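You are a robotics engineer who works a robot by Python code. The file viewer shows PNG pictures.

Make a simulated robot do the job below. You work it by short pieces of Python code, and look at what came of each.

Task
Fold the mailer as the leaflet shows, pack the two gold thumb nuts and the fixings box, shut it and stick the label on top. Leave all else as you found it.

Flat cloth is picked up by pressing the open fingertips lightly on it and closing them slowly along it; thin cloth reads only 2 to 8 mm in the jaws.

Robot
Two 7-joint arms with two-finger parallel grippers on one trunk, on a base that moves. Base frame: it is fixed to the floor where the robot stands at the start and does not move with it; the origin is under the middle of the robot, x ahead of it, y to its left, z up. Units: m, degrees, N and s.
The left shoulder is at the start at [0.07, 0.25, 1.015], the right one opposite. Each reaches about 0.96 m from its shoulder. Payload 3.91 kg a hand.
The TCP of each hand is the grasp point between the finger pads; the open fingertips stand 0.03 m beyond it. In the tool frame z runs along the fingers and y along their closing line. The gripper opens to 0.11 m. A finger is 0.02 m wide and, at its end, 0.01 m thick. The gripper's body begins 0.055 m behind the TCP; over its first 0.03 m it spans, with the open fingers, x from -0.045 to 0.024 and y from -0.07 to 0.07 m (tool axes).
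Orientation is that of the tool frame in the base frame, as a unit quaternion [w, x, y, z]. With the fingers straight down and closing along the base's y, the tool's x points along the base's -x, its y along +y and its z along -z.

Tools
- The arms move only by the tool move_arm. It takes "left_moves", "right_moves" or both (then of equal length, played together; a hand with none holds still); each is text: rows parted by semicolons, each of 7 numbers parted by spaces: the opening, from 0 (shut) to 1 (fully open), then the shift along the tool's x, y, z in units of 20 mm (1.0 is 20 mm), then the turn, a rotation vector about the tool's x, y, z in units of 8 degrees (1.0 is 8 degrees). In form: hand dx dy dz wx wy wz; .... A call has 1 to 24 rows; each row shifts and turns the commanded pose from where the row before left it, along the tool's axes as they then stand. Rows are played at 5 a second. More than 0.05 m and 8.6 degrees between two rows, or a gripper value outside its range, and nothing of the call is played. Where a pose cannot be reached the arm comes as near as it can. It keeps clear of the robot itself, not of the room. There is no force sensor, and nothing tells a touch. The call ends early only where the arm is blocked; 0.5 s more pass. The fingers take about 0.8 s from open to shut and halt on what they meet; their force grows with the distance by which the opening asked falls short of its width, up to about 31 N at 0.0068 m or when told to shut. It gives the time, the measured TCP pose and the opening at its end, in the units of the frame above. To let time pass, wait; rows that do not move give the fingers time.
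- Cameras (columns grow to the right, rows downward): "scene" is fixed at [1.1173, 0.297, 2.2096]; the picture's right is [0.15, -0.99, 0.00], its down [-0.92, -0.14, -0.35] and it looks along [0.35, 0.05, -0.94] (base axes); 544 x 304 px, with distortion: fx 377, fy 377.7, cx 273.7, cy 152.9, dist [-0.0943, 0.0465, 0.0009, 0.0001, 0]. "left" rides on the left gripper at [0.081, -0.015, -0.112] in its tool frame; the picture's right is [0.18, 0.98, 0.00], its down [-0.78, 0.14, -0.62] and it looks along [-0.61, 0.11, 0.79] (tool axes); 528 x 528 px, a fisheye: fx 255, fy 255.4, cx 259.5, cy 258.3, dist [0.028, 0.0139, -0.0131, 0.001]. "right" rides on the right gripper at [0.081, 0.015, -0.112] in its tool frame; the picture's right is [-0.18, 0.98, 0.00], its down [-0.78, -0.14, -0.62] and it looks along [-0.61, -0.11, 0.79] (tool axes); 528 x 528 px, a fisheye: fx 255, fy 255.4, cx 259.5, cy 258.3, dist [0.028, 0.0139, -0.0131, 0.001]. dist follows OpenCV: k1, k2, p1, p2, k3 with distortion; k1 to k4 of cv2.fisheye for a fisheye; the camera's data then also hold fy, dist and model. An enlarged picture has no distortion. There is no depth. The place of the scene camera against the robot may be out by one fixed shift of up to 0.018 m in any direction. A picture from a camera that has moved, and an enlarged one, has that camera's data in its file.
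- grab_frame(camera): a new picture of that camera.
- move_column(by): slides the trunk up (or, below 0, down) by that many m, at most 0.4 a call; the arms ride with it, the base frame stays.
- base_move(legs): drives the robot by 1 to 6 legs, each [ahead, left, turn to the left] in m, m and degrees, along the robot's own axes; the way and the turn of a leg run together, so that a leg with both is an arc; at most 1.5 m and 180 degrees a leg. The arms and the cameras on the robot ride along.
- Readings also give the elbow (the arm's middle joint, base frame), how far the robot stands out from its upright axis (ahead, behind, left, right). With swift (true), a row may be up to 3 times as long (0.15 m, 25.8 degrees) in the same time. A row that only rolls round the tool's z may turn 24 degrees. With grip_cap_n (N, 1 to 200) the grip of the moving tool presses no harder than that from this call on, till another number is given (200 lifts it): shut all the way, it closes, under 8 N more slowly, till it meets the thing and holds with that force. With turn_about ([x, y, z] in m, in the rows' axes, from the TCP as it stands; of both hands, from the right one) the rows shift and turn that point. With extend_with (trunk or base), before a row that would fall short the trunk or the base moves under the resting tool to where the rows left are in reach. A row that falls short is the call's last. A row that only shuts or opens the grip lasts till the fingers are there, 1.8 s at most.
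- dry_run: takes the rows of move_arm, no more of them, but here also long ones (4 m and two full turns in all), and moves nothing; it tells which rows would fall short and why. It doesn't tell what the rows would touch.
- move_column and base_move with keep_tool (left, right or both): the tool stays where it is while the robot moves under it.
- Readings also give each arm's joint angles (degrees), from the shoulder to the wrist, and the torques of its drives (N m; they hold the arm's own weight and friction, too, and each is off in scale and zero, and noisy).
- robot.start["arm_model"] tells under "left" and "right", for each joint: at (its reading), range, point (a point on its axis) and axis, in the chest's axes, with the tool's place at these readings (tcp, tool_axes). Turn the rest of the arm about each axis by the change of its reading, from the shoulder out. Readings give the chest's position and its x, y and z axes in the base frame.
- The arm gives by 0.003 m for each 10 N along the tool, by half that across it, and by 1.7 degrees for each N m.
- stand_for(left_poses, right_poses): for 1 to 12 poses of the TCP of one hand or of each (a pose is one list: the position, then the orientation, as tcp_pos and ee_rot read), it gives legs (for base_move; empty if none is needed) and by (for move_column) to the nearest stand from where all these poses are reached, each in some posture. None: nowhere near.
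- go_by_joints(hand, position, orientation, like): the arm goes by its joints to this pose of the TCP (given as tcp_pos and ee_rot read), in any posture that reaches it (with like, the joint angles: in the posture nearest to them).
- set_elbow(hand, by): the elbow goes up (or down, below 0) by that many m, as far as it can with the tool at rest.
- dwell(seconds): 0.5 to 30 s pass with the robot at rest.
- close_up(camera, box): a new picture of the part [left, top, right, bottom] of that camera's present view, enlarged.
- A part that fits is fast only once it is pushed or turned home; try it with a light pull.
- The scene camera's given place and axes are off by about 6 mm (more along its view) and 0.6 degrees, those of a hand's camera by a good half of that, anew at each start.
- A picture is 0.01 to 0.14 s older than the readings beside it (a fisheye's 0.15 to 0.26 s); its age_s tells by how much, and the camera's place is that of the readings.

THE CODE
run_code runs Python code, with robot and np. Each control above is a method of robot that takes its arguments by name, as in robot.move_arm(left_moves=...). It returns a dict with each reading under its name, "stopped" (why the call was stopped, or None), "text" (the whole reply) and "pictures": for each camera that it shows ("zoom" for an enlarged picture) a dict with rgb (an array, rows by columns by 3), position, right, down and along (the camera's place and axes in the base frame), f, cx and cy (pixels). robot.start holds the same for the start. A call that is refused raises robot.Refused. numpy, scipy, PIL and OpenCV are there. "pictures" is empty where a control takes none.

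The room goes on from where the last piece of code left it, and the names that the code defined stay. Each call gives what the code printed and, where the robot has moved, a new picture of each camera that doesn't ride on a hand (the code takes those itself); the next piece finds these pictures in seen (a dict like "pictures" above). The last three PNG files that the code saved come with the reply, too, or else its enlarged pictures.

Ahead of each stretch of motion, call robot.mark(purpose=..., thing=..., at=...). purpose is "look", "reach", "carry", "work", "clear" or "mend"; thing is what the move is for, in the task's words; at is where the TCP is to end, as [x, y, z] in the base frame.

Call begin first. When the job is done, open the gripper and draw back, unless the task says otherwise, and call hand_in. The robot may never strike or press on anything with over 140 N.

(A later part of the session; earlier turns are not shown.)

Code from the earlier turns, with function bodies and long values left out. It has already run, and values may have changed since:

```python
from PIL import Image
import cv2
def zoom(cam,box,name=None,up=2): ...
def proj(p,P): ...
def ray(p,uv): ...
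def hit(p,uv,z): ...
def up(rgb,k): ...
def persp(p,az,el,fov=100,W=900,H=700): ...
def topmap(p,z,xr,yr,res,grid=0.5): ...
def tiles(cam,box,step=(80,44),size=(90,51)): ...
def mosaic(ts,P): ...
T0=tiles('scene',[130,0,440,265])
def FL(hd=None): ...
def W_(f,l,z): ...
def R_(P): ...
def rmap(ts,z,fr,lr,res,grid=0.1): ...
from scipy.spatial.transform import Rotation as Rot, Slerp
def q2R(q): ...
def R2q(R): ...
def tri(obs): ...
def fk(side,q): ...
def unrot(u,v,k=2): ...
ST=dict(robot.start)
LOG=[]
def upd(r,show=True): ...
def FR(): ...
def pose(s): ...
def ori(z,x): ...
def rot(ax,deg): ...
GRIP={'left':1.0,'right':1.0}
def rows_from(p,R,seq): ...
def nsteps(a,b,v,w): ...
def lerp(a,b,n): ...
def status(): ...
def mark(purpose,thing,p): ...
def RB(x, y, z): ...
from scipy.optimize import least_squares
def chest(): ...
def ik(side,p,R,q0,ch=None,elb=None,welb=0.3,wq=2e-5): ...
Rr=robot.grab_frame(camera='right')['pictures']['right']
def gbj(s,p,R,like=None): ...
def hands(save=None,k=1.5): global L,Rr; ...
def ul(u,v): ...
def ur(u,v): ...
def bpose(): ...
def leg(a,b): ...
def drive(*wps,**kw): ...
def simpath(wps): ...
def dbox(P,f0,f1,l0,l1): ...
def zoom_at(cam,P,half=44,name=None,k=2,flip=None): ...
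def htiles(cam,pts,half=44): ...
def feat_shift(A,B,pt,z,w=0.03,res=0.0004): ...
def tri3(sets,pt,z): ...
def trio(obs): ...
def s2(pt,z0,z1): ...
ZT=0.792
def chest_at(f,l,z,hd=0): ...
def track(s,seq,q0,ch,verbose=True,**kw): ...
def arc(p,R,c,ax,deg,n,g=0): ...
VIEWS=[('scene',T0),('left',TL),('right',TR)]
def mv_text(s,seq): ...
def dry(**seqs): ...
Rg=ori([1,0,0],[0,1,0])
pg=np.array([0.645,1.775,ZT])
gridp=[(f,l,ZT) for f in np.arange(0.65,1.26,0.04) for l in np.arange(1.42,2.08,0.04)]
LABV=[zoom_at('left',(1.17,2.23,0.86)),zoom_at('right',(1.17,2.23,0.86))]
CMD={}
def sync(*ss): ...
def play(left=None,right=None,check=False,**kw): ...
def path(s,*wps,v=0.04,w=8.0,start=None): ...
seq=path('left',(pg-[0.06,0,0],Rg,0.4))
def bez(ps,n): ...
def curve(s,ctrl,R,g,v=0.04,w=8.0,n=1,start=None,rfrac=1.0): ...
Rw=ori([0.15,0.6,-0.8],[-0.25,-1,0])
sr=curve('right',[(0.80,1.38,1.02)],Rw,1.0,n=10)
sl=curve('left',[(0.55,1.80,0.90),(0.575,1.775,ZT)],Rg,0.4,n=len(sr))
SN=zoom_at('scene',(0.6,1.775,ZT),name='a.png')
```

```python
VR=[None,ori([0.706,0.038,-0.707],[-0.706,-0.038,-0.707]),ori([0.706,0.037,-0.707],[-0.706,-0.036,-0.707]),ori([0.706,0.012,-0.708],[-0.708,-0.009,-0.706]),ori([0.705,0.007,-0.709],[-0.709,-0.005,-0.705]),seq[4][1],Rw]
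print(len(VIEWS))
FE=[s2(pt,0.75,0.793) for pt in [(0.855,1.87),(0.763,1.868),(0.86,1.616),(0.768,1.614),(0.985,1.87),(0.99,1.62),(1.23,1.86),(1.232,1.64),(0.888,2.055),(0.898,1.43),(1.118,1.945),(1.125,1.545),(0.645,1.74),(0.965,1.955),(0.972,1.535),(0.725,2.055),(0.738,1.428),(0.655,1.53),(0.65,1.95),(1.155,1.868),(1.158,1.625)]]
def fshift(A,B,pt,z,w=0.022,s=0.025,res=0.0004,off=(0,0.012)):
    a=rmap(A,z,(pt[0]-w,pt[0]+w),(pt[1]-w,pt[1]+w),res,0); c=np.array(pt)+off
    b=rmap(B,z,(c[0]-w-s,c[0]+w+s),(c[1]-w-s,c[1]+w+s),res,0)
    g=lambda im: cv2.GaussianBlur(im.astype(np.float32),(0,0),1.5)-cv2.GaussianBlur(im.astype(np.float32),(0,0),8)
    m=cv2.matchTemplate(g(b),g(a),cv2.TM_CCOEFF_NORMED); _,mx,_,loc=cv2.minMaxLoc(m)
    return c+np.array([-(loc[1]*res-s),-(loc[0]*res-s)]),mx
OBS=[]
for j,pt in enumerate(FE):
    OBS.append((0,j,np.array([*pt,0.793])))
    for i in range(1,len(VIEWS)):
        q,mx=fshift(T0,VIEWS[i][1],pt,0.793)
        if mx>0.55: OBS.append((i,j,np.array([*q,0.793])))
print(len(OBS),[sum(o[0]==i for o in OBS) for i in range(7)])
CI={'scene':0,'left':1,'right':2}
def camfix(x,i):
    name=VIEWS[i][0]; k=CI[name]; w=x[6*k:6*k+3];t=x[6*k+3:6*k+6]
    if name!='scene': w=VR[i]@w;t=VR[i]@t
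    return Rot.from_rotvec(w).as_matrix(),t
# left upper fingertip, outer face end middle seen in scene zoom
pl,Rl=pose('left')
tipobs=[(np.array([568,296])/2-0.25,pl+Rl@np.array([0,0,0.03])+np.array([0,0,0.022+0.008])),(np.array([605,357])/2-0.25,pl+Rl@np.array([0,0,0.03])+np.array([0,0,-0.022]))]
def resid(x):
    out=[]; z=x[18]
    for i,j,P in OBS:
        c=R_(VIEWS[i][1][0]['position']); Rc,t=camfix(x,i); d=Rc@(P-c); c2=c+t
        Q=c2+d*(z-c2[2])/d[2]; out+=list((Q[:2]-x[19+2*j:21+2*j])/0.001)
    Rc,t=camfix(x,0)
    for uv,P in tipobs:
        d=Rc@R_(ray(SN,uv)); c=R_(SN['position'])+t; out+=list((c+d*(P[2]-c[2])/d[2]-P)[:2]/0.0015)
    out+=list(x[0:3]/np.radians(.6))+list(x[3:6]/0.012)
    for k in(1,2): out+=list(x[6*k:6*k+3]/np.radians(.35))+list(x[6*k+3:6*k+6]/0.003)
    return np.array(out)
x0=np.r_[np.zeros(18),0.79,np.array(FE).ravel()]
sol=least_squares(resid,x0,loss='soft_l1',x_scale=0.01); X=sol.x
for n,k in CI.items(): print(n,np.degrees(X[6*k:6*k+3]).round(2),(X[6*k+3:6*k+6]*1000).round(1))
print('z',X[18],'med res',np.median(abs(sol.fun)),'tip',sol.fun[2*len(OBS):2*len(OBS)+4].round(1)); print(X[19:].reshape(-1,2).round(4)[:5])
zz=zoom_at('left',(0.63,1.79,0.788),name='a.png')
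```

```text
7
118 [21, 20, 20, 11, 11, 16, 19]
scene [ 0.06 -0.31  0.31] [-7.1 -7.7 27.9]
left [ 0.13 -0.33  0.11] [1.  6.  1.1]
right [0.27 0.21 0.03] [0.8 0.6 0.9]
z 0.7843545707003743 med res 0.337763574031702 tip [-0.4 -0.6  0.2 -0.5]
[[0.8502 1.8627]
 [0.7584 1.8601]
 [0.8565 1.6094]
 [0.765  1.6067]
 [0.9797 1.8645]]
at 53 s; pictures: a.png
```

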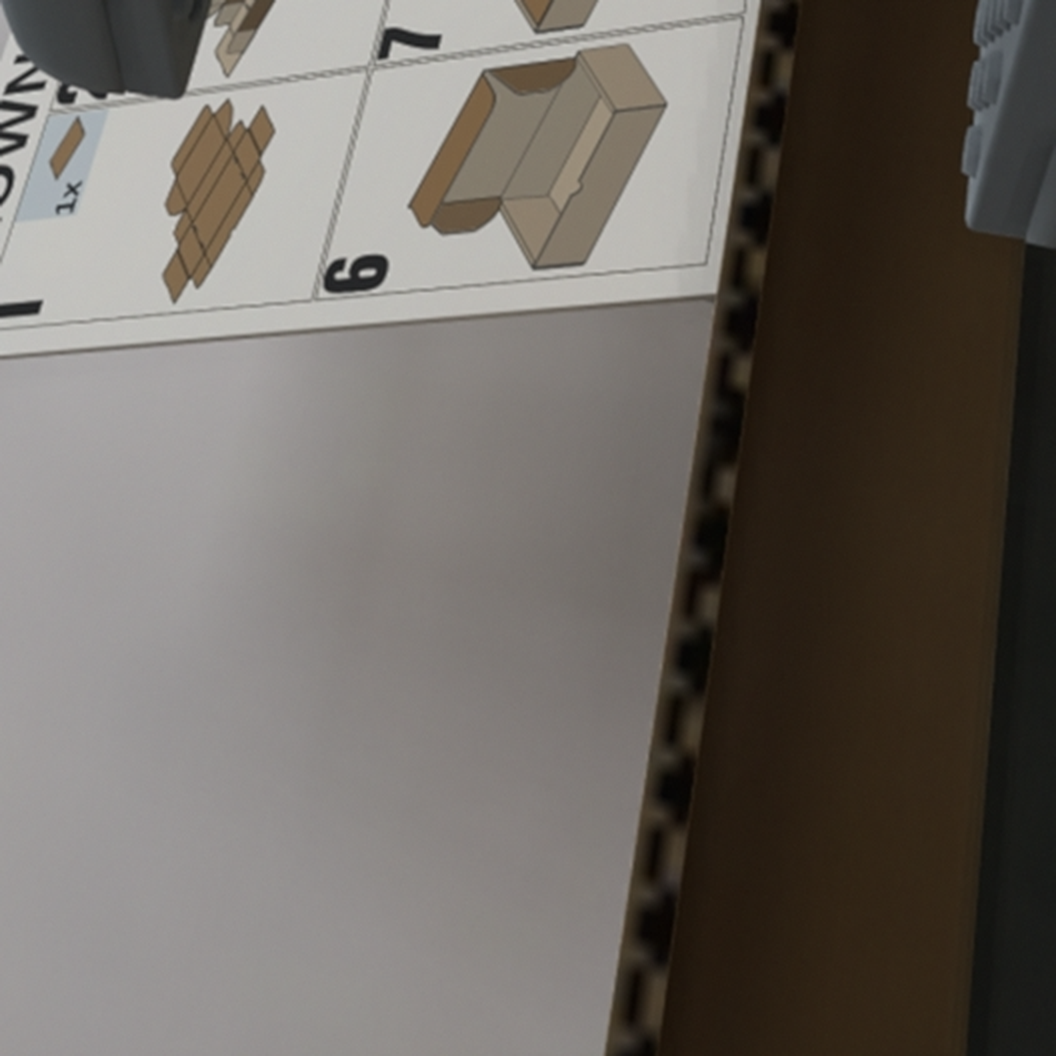

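```python
def fix(p,name,Rtool=None):
    k=CI[name]; w=X[6*k:6*k+3];t=X[6*k+3:6*k+6]
    if name!='scene':
        Rt_=pose(name)[1] if Rtool is None else Rtool; w=Rt_@w;t=Rt_@t
    Rc=Rot.from_rotvec(FR()@w).as_matrix(); q=dict(p)
    q['position']=p['position']+FR()@t
    for a in('right','down','along'): q[a]=Rc@p[a]
    return q
def rp(p,P): return proj(p,np.asarray(P,float)@FR().T)
def draw(p,polys,k=2,flip=False,col=(0,255,255)):
    im=np.array(up(p['rgb'],k))
    for pl_ in polys:
        c=col
        if isinstance(pl_,dict): c=pl_['c'];pl_=pl_['p']
        pl_=np.array(pl_,float)
        if len(pl_)==1:
            q=(rp(p,pl_)[0]+.5)*k-.5; cv2.drawMarker(im,(int(round(q[0])),int(round(q[1]))),c,0,12,1); continue
        D=np.concatenate([np.linspace(a,b,8) for a,b in zip(pl_[:-1],pl_[1:])]); q=(rp(p,D)+.5)*k-.5
        if np.all((D@FR().T-p['position'])@p['along']>0.01): cv2.polylines(im,[(q*8).round().astype(np.int32)],False,c,1,cv2.LINE_AA,3)
    return np.rot90(im,2).copy() if flip else im
def fingerpolys(s):
    p,R=pose(s); w=ST[s+'_grip_width']/2; out=[]
    for sg in(1,-1):
        out.append([p+R@np.array(c) for c in[(0.01,sg*w,-0.02),(0.01,sg*w,0.03),(-0.01,sg*w,0.03),(-0.01,sg*w,-0.02)]])
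        out.append([p+R@np.array(c) for c in[(0.01,sg*w,0.03),(0.01,sg*(w+.01),0.03),(0.01,sg*(w+.01),0.0)]])
    return out
pl,Rl=pose('left');pr,Rr_=pose('right')
za=zoom_at('left',pl+Rl@[0,0,0.03],half=60); zb=zoom_at('right',pr+Rr_@[0,0.055,0.03],half=44); zc=zoom_at('right',pr+Rr_@[0,-0.055,0.03],half=44); zd=zoom_at('right',pl+Rl@[0,0,0.03],half=44)
edge=[(0.6305+(1.735-l)*0.025,l,X[18]) for l in(1.55,1.95)]
Image.fromarray(np.hstack([draw(fix(za,'left'),fingerpolys('left')+[edge],1.5,True),draw(fix(zd,'right'),fingerpolys('left')+[edge],1.5,True)])).save('a.png')
Image.fromarray(np.hstack([draw(fix(z,'right'),fingerpolys('right'),1.5,True) for z in(zb,zc)])).save('b.png')
```

```text
at 53 s; pictures: a.png, b.png
```

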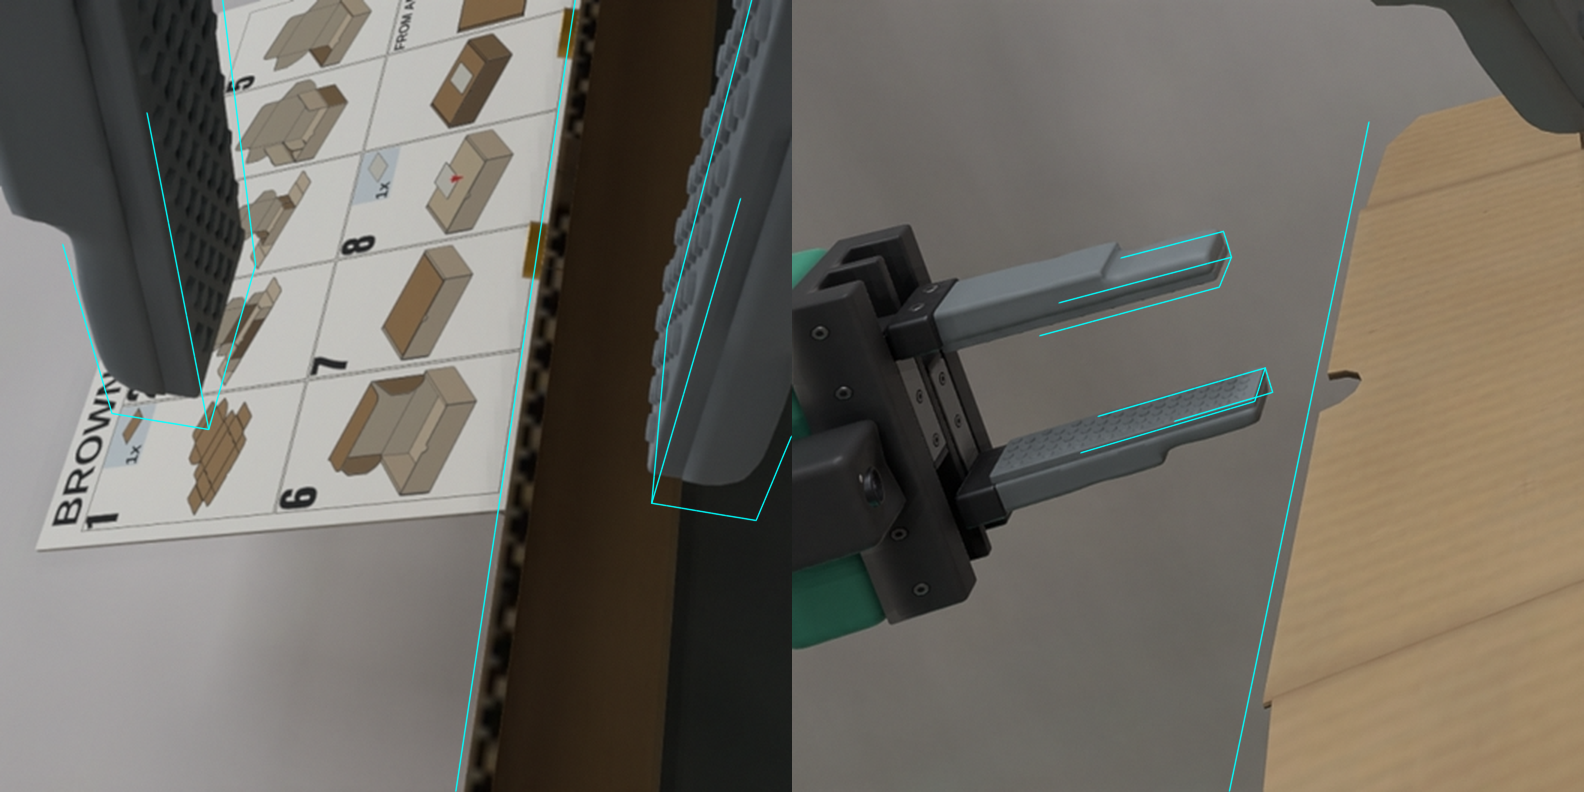

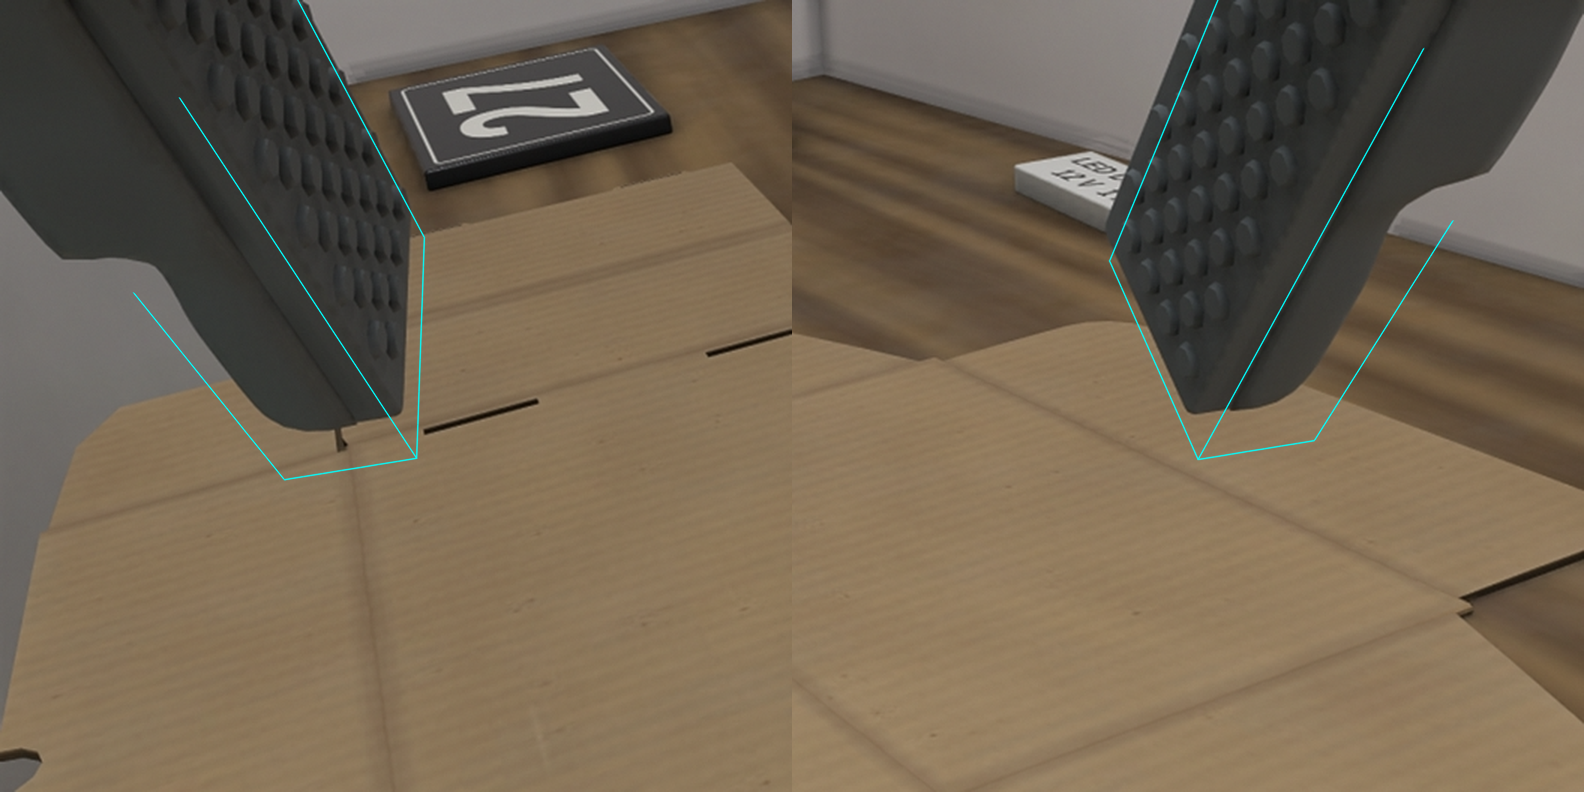

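```python
ZB=0.784; ZT=0.781
T0f=[fix(t,'scene') for t in T0]
sl_=X[19:].reshape(-1,2)[:4]
def mmap(ts,c,ang,z,ur,vr,res,grid=0.05):
    U,V=np.meshgrid(np.arange(ur[1],ur[0],-res),np.arange(vr[1],vr[0],-res),indexing='ij')
    P=np.stack([U,V,np.zeros_like(U)],-1)@rot('z',ang).T+np.array([c[0],c[1],z])
    im=mosaic(ts,P@FR().T)
    if grid:
        for x in np.arange(np.ceil(ur[0]/grid)*grid,ur[1],grid):
            r=int(round((ur[1]-x)/res)); cv2.putText(im,'%.2f'%x,(2,r+4),0,0.4,(255,255,0),1)
            for y in np.arange(np.ceil(vr[0]/grid)*grid,vr[1],grid):
                cv2.drawMarker(im,(int(round((vr[1]-y)/res)),r),(0,255,255),0,5,1)
        for y in np.arange(np.ceil(vr[0]/grid)*grid,vr[1],grid):
            cv2.putText(im,'%.2f'%y,(int(round((vr[1]-y)/res))-14,12),0,0.4,(255,255,0),1)
    return im
MC=np.array([0.8052,1.7350]);MA=1.45
Image.fromarray(mmap(T0f,MC,MA,ZB,(-0.2,0.45),(-0.35,0.35),0.0005)).save('a.png')
```

```text
at 53 s; pictures: a.png
```

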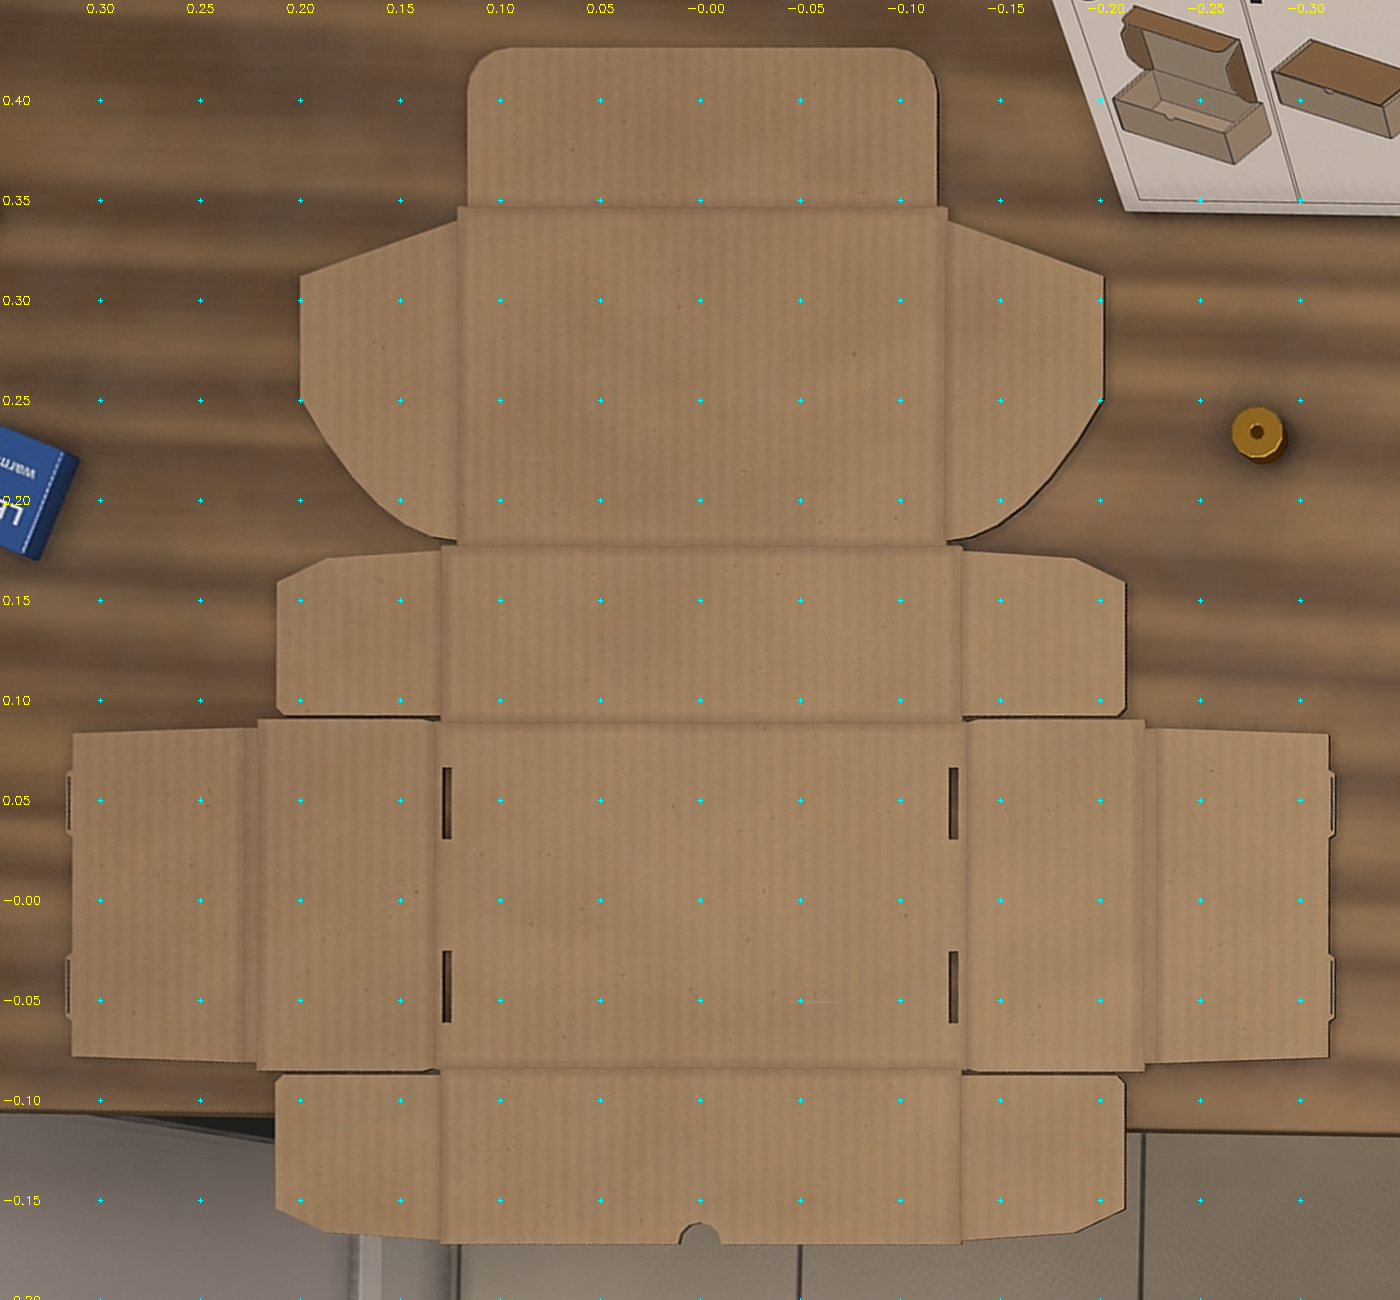

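```python
MC=np.array([0.8077,1.735])
def MP(u,v,w=0): return np.array([MC[0],MC[1],ZT+0.0015])+rot('z',MA)@np.array([u,v,w])
def MR(R): return rot('z',MA)@R
def MD(d): return rot('z',MA)@np.array(d,float)
def cam(name): return fix(robot.grab_frame(camera=name)['pictures'][name],name)
def zc(name,P,half=44):
    return fix(zoom_at(name,P,half),name)
Rg=MR(ori([1,0,0],[0,1,0])); pg=MP(-0.0865-0.068,0.04)
mark('reach','mailer front wall',pg)
play(left=path('left',(pg,Rg,0.3),v=0.03)+[(pg,Rg,0.0)])
a=arc(pg,Rg,MP(-0.0865,0,0.001),MD([0,1,0]),120,15,0.0)
mark('work','mailer front wall',a[-1][0])
play(left=a)
hands('h.png')
up(zoom_at('scene',MP(0.05,0),half=75)['rgb'],2).save('a.png')
```

```text
left at [0.6517 1.7678 0.7815] err mm [-0.5 -3.3 -1. ] deg [ 0.1 -0.2 -0.2] w 0.0024 elb [0.35 1.99 1.06] q [3, 1, -68, 45, -104, -72, 48]
  left at [0.7517 1.7715 0.8436] err mm [-1.7 -2.1  0.7] deg [-0.2 -0.4 -0.4] w 0.0024 elb [0.53 1.94 1.12] q [30, -8, -31, 46, 24, -102, -62]
at 58 s; pictures: scene, h.png, a.png
```

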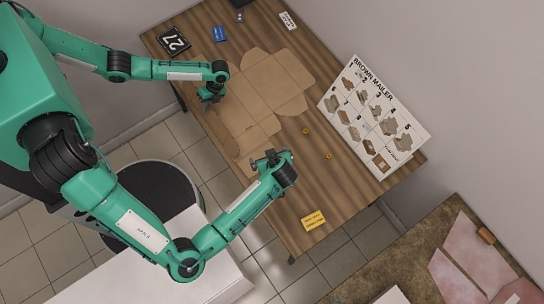

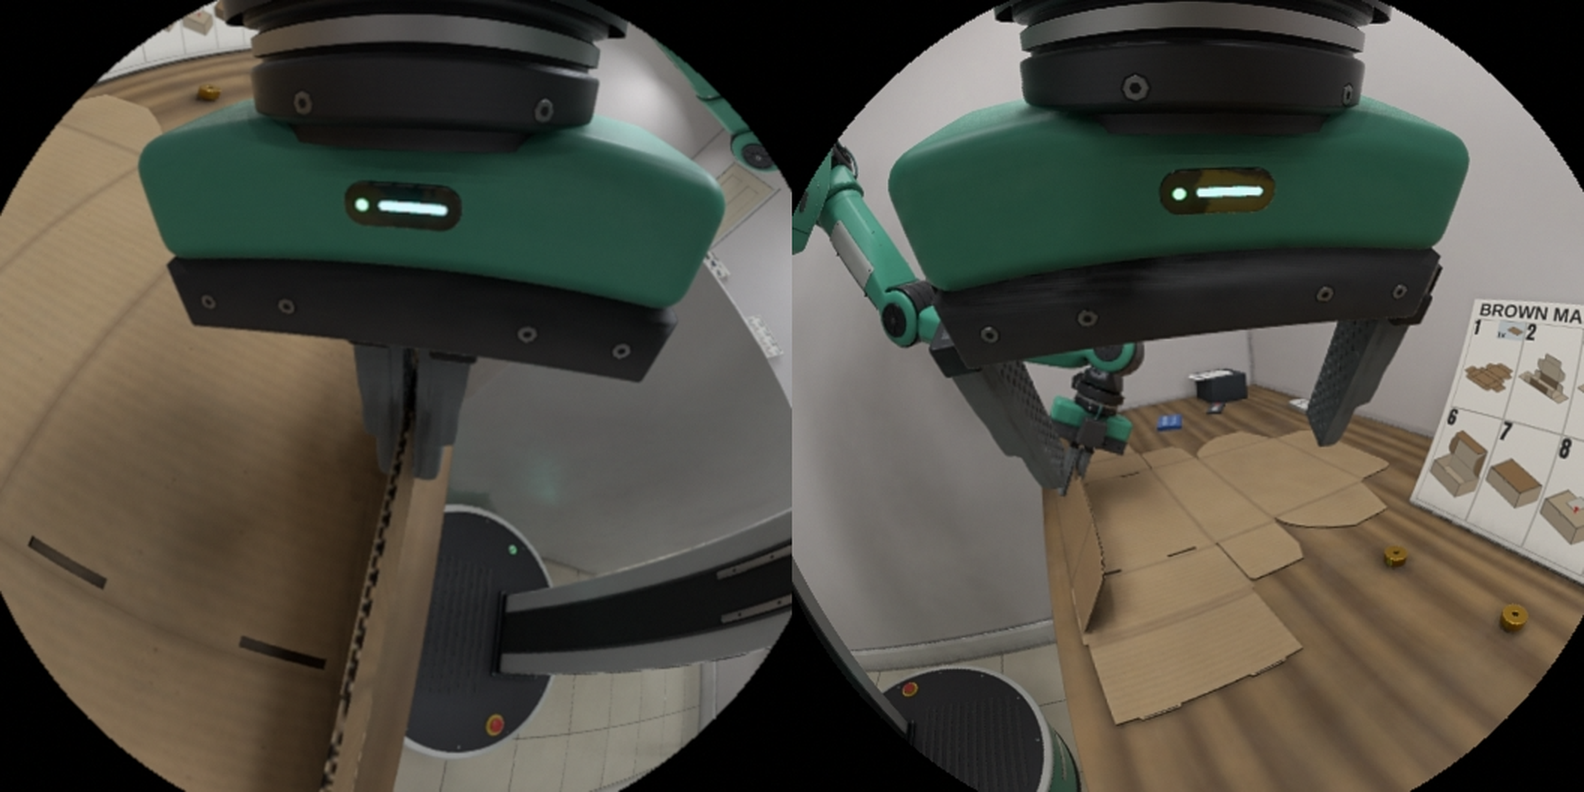

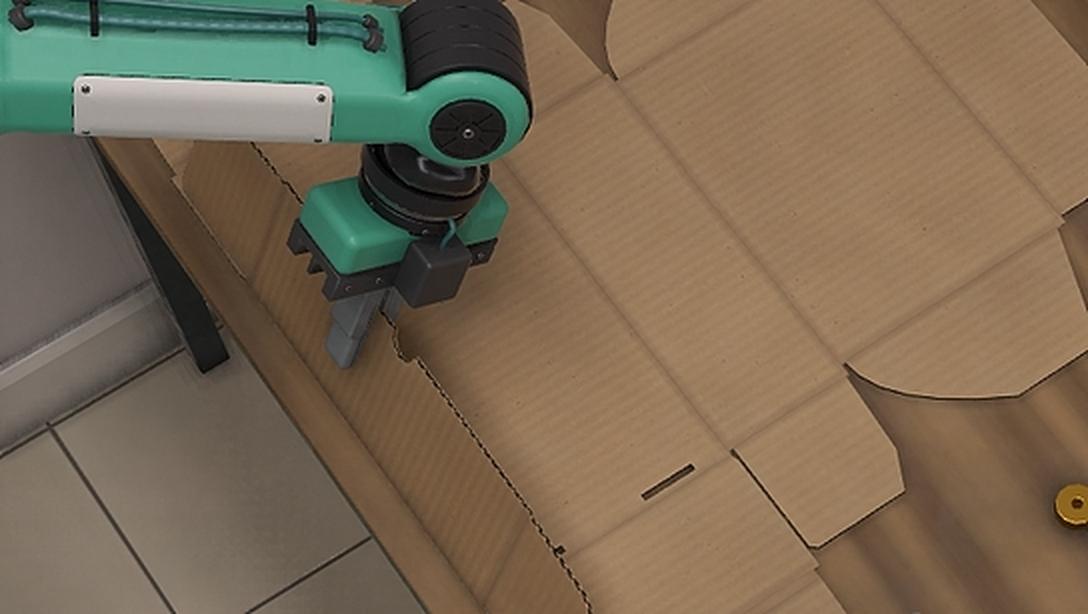

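```python
def model(A={},c=None,ang=None,T=None):
    """panel outlines in room frame; A: fold angles"""
    g=lambda k:A.get(k,0)
    def H(R=np.eye(3),t=(0,0,0)):
        M=np.eye(4);M[:3,:3]=R;M[:3,3]=t;return M
    B=H(rot('z',MA if ang is None else ang),[*(MC if c is None else c),ZT+0.0015]) if T is None else T
    P={}
    def add(n,M,pts): P[n]=np.array([(M@[x,y,0,1])[:3] for x,y in pts+pts[:1]])
    add('base',B,[(-.0865,-.133),(-.0865,.133),(.0865,.133),(.0865,-.133)])
    for sv in(1,-1):
        for su in(1,-1): add('slot%d%d'%(su,sv),B,[(su*.028,sv*.1245),(su*.064,sv*.1245),(su*.064,sv*.129),(su*.028,sv*.129)])
    for n,su in(('F',-1),('B',1)):
        M=B@H(rot('l',-su*g(n)),(su*.0865,0,0)); add(n,M,[(0,-.13),(0,.13),(su*.088,.13),(su*.088,-.13)])
        for m,sv in(('l',1),('r',-1)):
            E=M@H(rot('f',sv*g(n+m)),(0,sv*.13,0)); add(n+m,E,[(su*.004,0),(su*.004,sv*.0825),(su*.07,sv*.0825),(su*.082,sv*.058),(su*.086,0)])
        if n=='B':
            M=M@H(rot('l',-g('L')),(.088,0,0)); add('L',M,[(0,-.122),(0,.122),(.1695,.122),(.1695,-.122)])
            for m,sv in(('l',1),('r',-1)):
                E=M@H(rot('f',sv*g('D'+m)),(0,sv*.122,0)); add('D'+m,E,[(.002,0),(.005,sv*.014),(.010,sv*.026),(.021,sv*.040),(.035,sv*.053),(.053,sv*.067),(.072,sv*.0785),(.135,sv*.0785),(.163,0)])
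            E=M@H(rot('l',-g('T')),(.1695,0,0)); add('T',E,[(0,-.117),(.06,-.117),(.074,-.111),(.08,-.097),(.08,.097),(.074,.111),(.06,.117),(0,.117)])
    for m,sv in(('l',1),('r',-1)):
        M=B@H(rot('f',sv*g('S'+m)),(0,sv*.133,0)); add('S'+m,M,[(-.088,0),(-.088,sv*.088),(.088,sv*.088),(.088,0)])
        M=M@H(rot('f',sv*g('I'+m)/2),(0,sv*.088,0))@H(rot('f',sv*g('I'+m)/2),(0,sv*.007,0)); add('I'+m,M,[(-.084,0),(-.081,sv*.086),(.081,sv*.086),(.084,0)])
    return P
a=arc(*CMD['left'][:2],MP(-0.0865,0,0.001),MD([0,1,0]),-24,3,0.0)
mark('work','mailer front wall',a[-1][0])
play(left=a+[(a[-1][0],a[-1][1],0.7)])
def view(A,center=None,cams=('scene','right','left'),names='abc',half={'scene':75,'right':110,'left':130},**kw):
    out={}
    for c,n in zip(cams,names):
        z=zc(c,MP(0,0,0.04) if center is None else center,half[c]); out[c]=z
        Image.fromarray(draw(z,list(model(A,**kw).values()) if A is not None else [],2,c!='scene')).save(n+'.png')
    return out
V=view({'F':90},center=MP(-0.05,-0.05,0.04))
```

```text
left at [0.725  1.7719 0.851 ] err mm [-1.3 -1.1 -0.2] deg [ 0.  -0.3  0. ] w 0.0765 elb [0.44 1.99 1.08] q [16, 0, -38, 75, 13, -92, -53]
at 60 s; pictures: scene, a.png, b.png, c.png
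```

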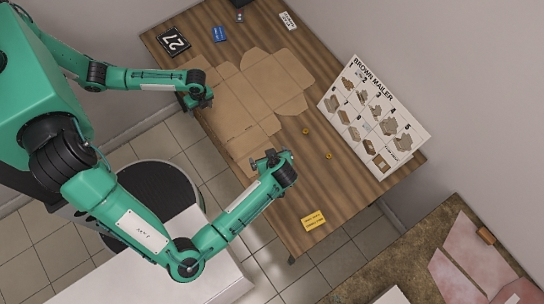

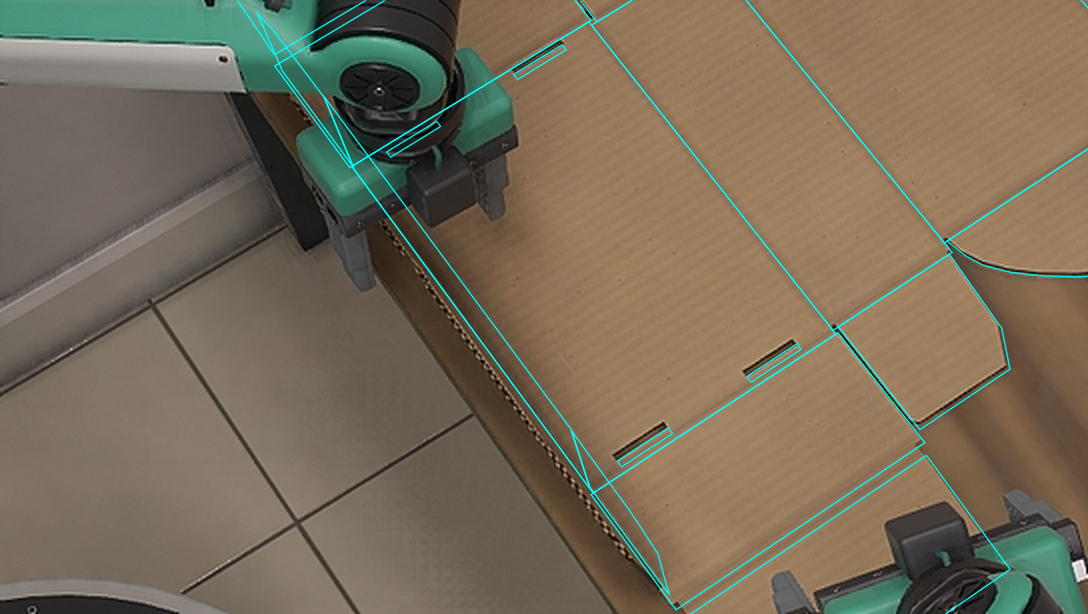

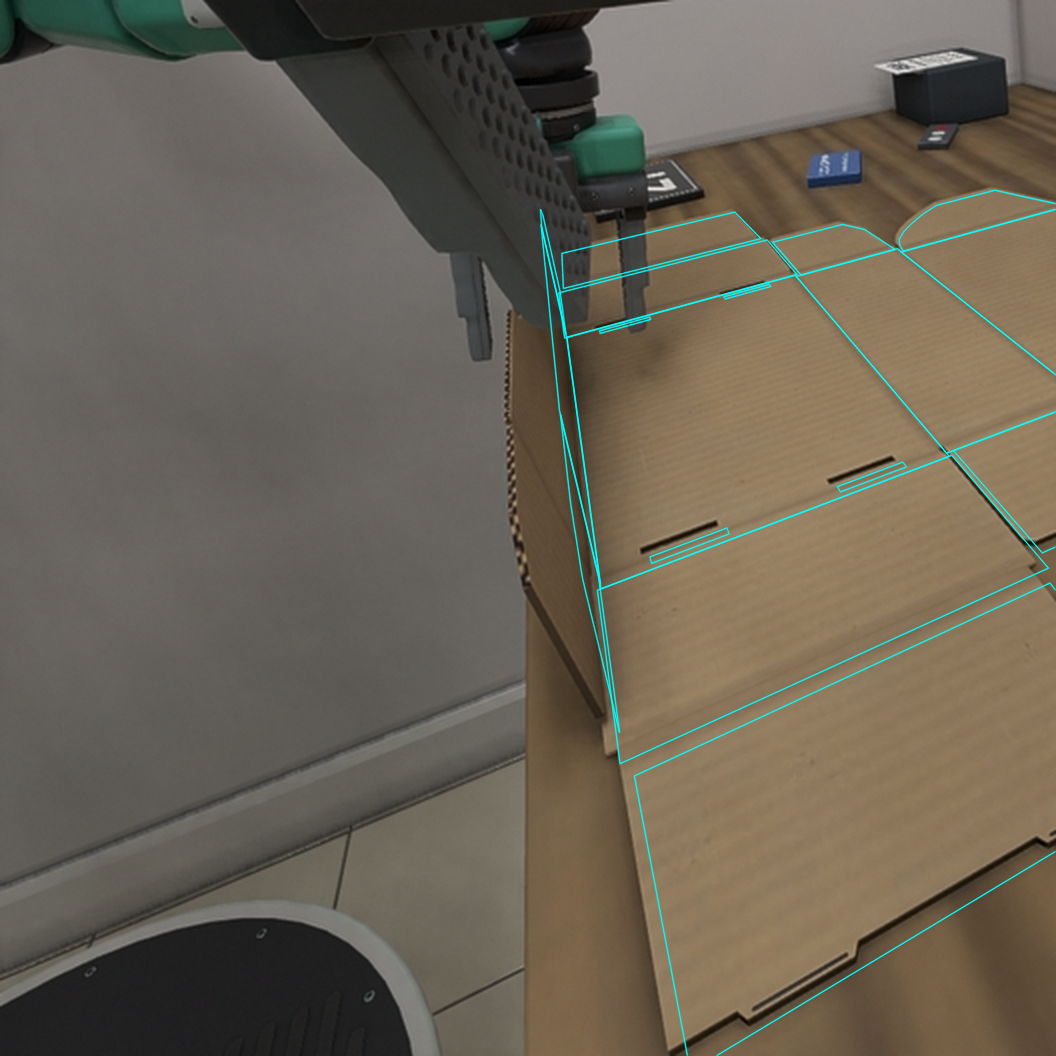

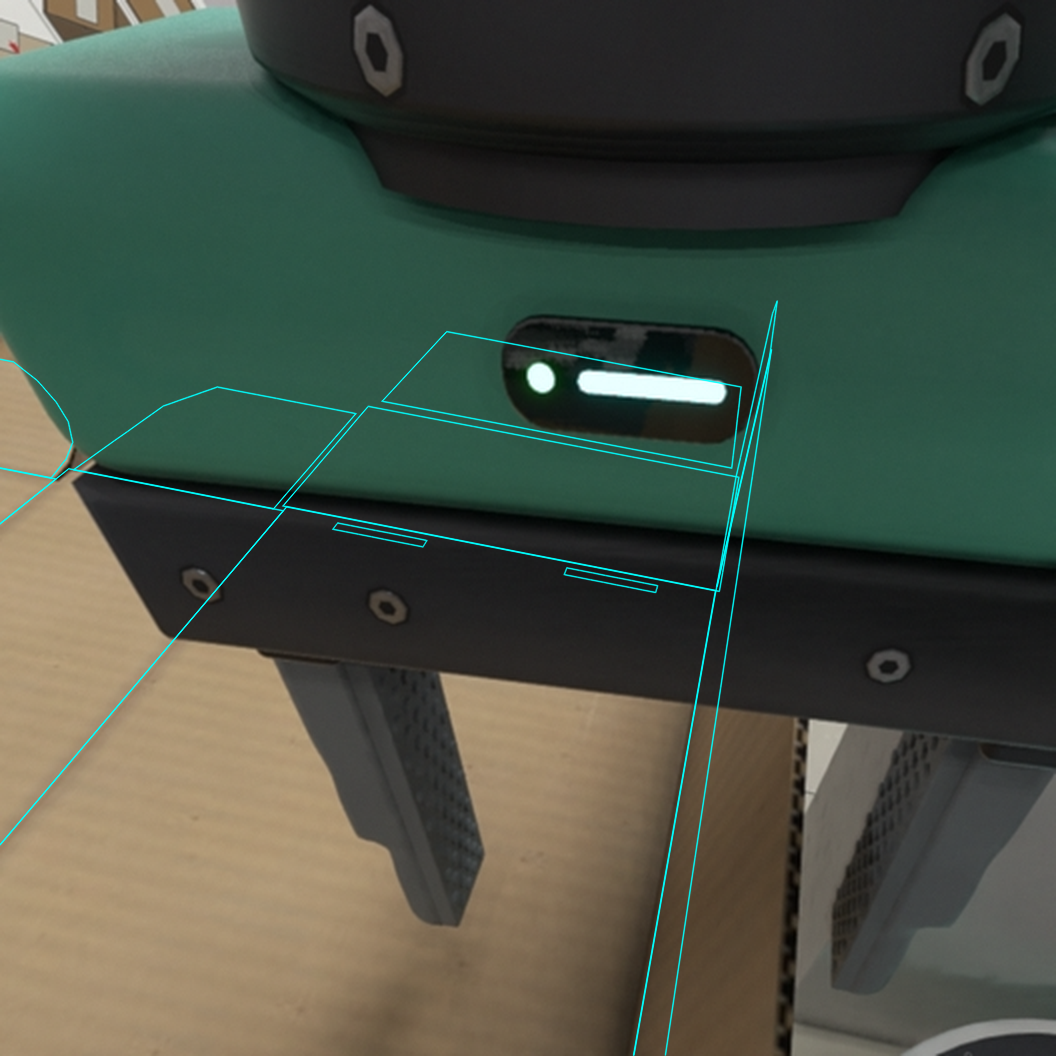

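```python
def px(z,u,v,flip,k=2):
    H,W=z['rgb'].shape[:2]; a=np.array([(u+.5)/k-.5,(v+.5)/k-.5])
    return np.array([W-1,H-1])-a if flip else a
def rhit(z,uv,zz): return R_(hit(z,uv,zz))
def toM(P): return rot('z',-MA)@(np.array(P)-MP(0,0,0))
def wall_angle(z,uv,u0,h=0.088,sgn=-1):
    c=toM(R_(z['position'])); d=rot('z',-MA)@R_(ray(z,uv))
    c2=np.array([c[0]-u0,c[2]]); d2=d[[0,2]]; a=d2@d2;b=2*c2@d2;cc=c2@c2-h*h; D=b*b-4*a*cc
    t=(-b-np.sqrt(max(D,0)))/2/a; q=c2+t*d2
    return np.degrees(np.arctan2(q[1],sgn*q[0])),(c+t*d)[1]
for uv in[(640,441),(770,359),(537,57)]: print(toM(rhit(V['scene'],px(V['scene'],*uv,False),ZB)).round(4))
print(wall_angle(V['scene'],px(V['scene'],520,408,False),-0.0865),wall_angle(V['left'],px(V['left'],793,850,True),-0.0865),wall_angle(V['right'],px(V['right'],508,420,True),-0.0865))
```

```text
[-0.0463 -0.1229  0.0015]
[ 0.0453 -0.1244  0.0015]
[0.0463 0.1294 0.0015]
(np.float64(79.87785122073333), np.float64(-0.10257840754025338)) (np.float64(80.30390652209773), np.float64(0.04978977581806904)) (np.float64(76.68078326747964), np.float64(-0.12131629967094715))
at 60 s; pictures: none, as the robot has not moved
```

```python
MC=MC+np.array([0,0.003]); MA=1.1
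def fwpose(th,d=0.05,v=0.03):
    Rr0=rot(MD([0,1,0]),th); c=MP(-0.0865,v,0.001)
    return c+Rr0@MD([-d,0,0]),Rr0@MR(ori([1,0,0],[0,1,0]))
p1,R1=fwpose(82)
mark('reach','mailer front wall',p1)
play(left=path('left',(p1,R1,0.4))+[(p1,R1,0.0)])
p2=p1+np.array([-0.04,0,0.12])
mark('work','mailer (lift to get under the lid)',p2)
play(left=path('left',(p2,R1,0.0),v=0.02))
hands('h.png')
up(zoom_at('scene',MP(0.1,0,0.05),half=90)['rgb'],2).save('a.png')
```

```text
left at [0.7122 1.7665 0.8341] err mm [-1.4  0.3  1.1] deg [ 0.2 -0.  -0.1] w 0.0025 elb [0.4  2.   1.07] q [10, 2, -42, 81, 3, -81, -48]
  left at [0.6723 1.7656 0.9543] err mm [-1.4 -0.6  1.3] deg [ 0.2  0.2 -0.1] w 0.0025 elb [0.38 2.01 1.06] q [7, 4, -42, 103, 2, -100, -47]
at 63 s; pictures: scene, h.png, a.png
```

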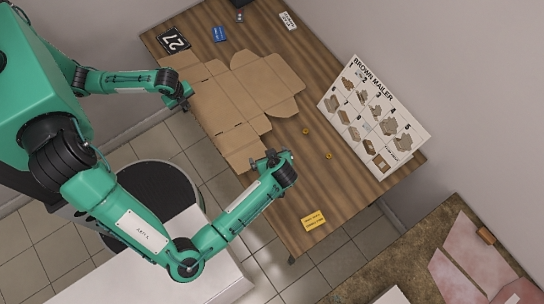

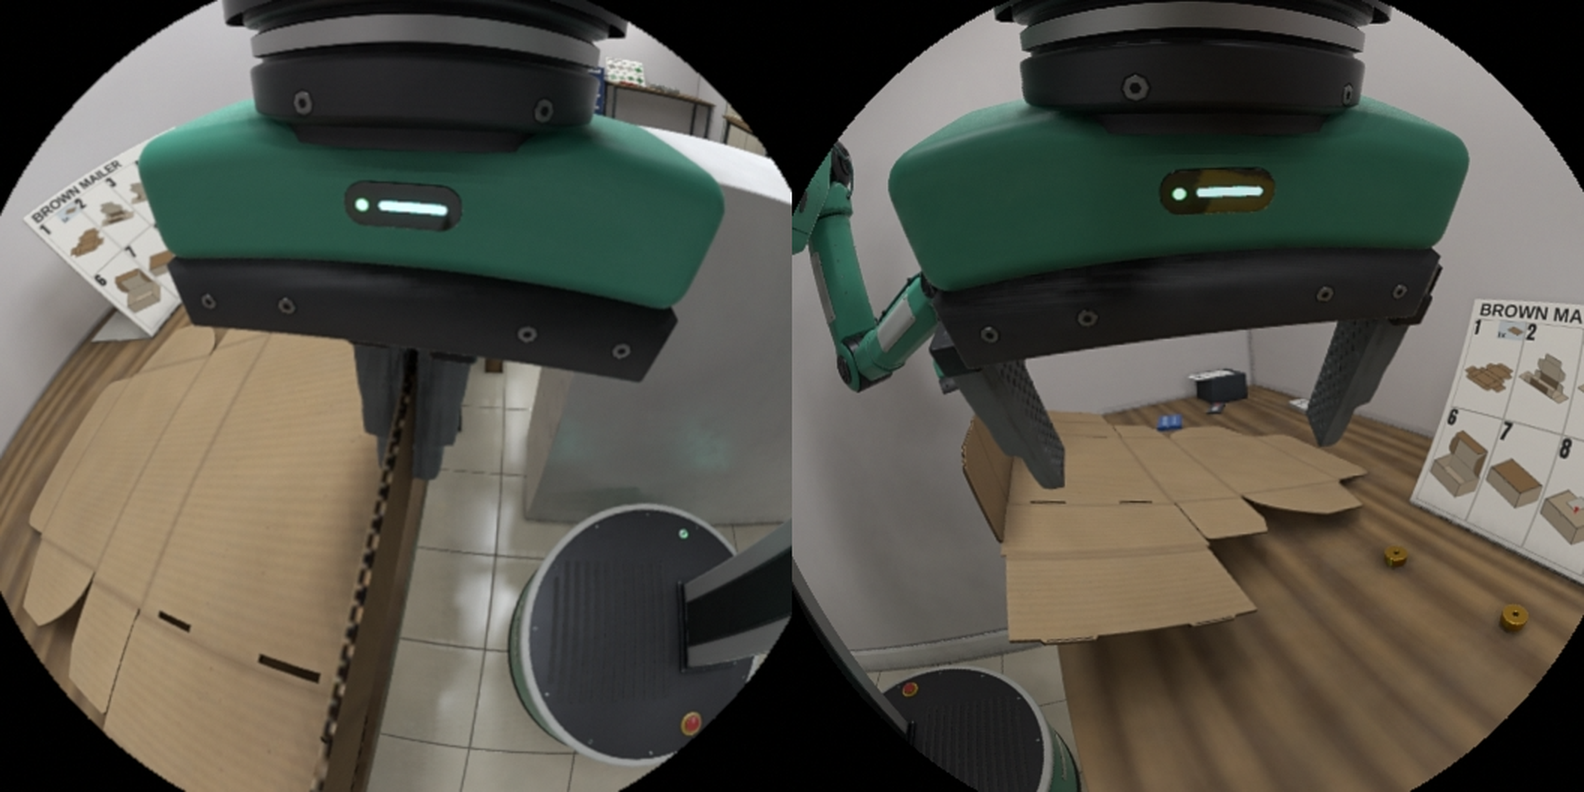

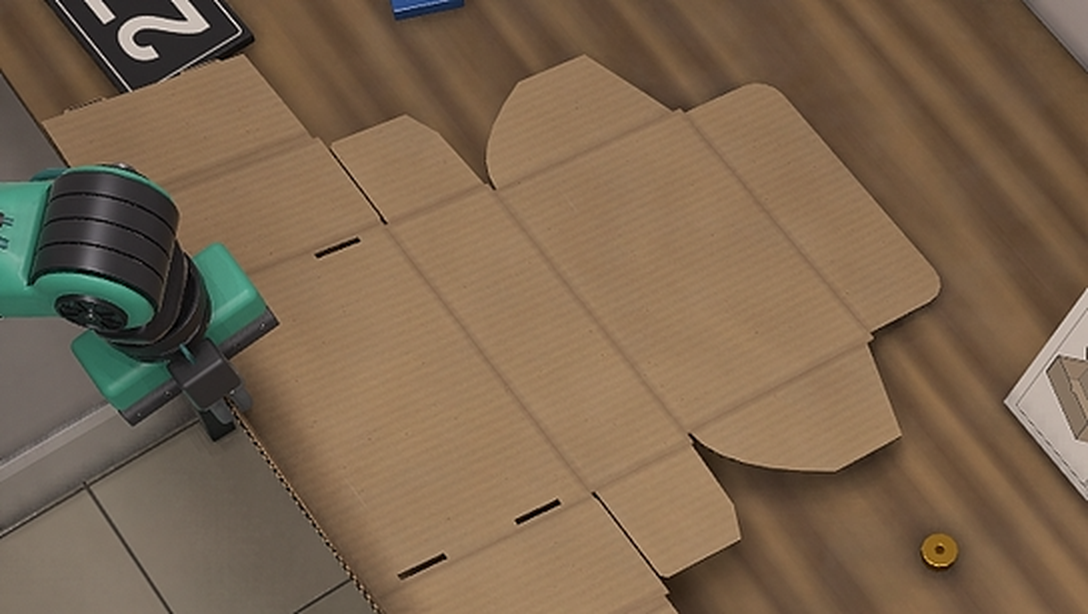

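```python
zs_=zc('scene',MP(0.1,0,0.05),90); zr_=zc('right',MP(0.13,-0.13,0.06),110)
Image.fromarray(draw(zr_,[],2,True)).save('b.png')
R0_=fix(Rr,'right')
def T2(*obs):
    P,e=tri(list(obs)); return R_(P),max(e)
for n,a,b in[('slotF',(422,566),(1048,502)),('slotB',(537,511),(1136,502)),('ear c1',(667,577),(1230,538)),('ear c2',(739,539),(1266,531)),('dust1',(836,471),(1329,513)),('dust2',(900,436),(1362,506)),('lid c',(872,341),(1337,478)),('lid h',(691,434),(1243,497))]:
    P,e=T2((zs_,px(zs_,*a,False)),(R0_,ur(*b))); print(n,P.round(4),toM(P).round(3),round(e,4))
```

```text
slotF [0.7046 1.5493 1.0295] [-0.107 -0.187  0.247] 0.0023
slotB [0.7672 1.5423 1.0235] [-0.044 -0.195  0.241] 0.0154
ear c1 [0.8077 1.4708 1.0095] [-0.005 -0.267  0.227] 0.0178
ear c2 [0.8404 1.4691 1.0118] [ 0.028 -0.27   0.229] 0.0338
dust1 [0.8968 1.4815 1.0126] [ 0.084 -0.258  0.23 ] 0.0524
dust2 [0.9317 1.4856 1.0126] [ 0.119 -0.255  0.23 ] 0.0647
lid c [0.9462 1.542  1.0239] [ 0.135 -0.199  0.241] 0.0694
lid h [0.8502 1.5396 1.0188] [ 0.039 -0.199  0.236] 0.0377
at 63 s; pictures: b.png
```

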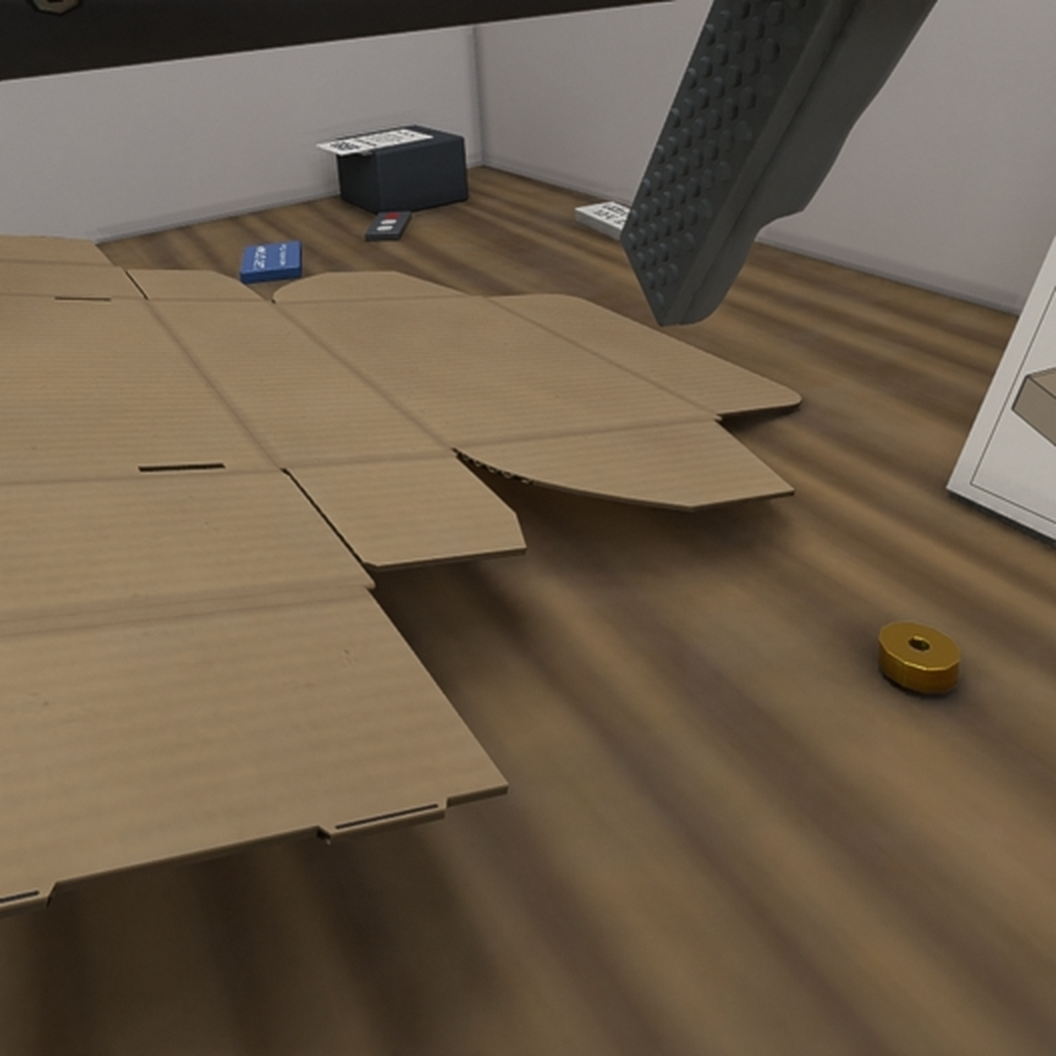

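```python
def ul(u,v): return unrot(u,v,1.5)
def ur(u,v): return unrot(u-792,v,1.5)
for n,a,b in[('slotB',(537,511),(181,467)),('ear c1',(667,577),(367,567)),('ear c2',(739,539),(524,548)),('dust1',(836,471),(692,508)),('dust2',(900,436),(793,491)),('lid c',(872,341),(720,418)),('lid h',(691,434),(455,450)),('tuck',(940,290),(800,400))]:
    P,e=T2((zs_,px(zs_,*a,False)),(zr_,px(zr_,*b,True))); print(n,P.round(4),toM(P).round(3),round(e,4))
```

```text
slotB [0.8116 1.6147 0.8655] [ 0.002 -0.123  0.083] 0.0009
ear c1 [0.8578 1.5296 0.8535] [ 0.046 -0.209  0.071] 0.0023
ear c2 [0.9197 1.5306 0.838 ] [ 0.108 -0.209  0.055] 0.0003
dust1 [1.0107 1.5428 0.8179] [ 0.199 -0.199  0.035] 0.0006
dust2 [1.0681 1.5434 0.8071] [ 0.257 -0.2    0.025] 0.0003
lid c [1.0987 1.6198 0.8015] [ 0.289 -0.124  0.019] 0.0007
lid h [0.9391 1.6185 0.8321] [ 0.129 -0.122  0.05 ] 0.0007
tuck [1.171  1.6332 0.786 ] [ 0.361 -0.112  0.003] 0.0013
at 63 s; pictures: none, as the robot has not moved
```

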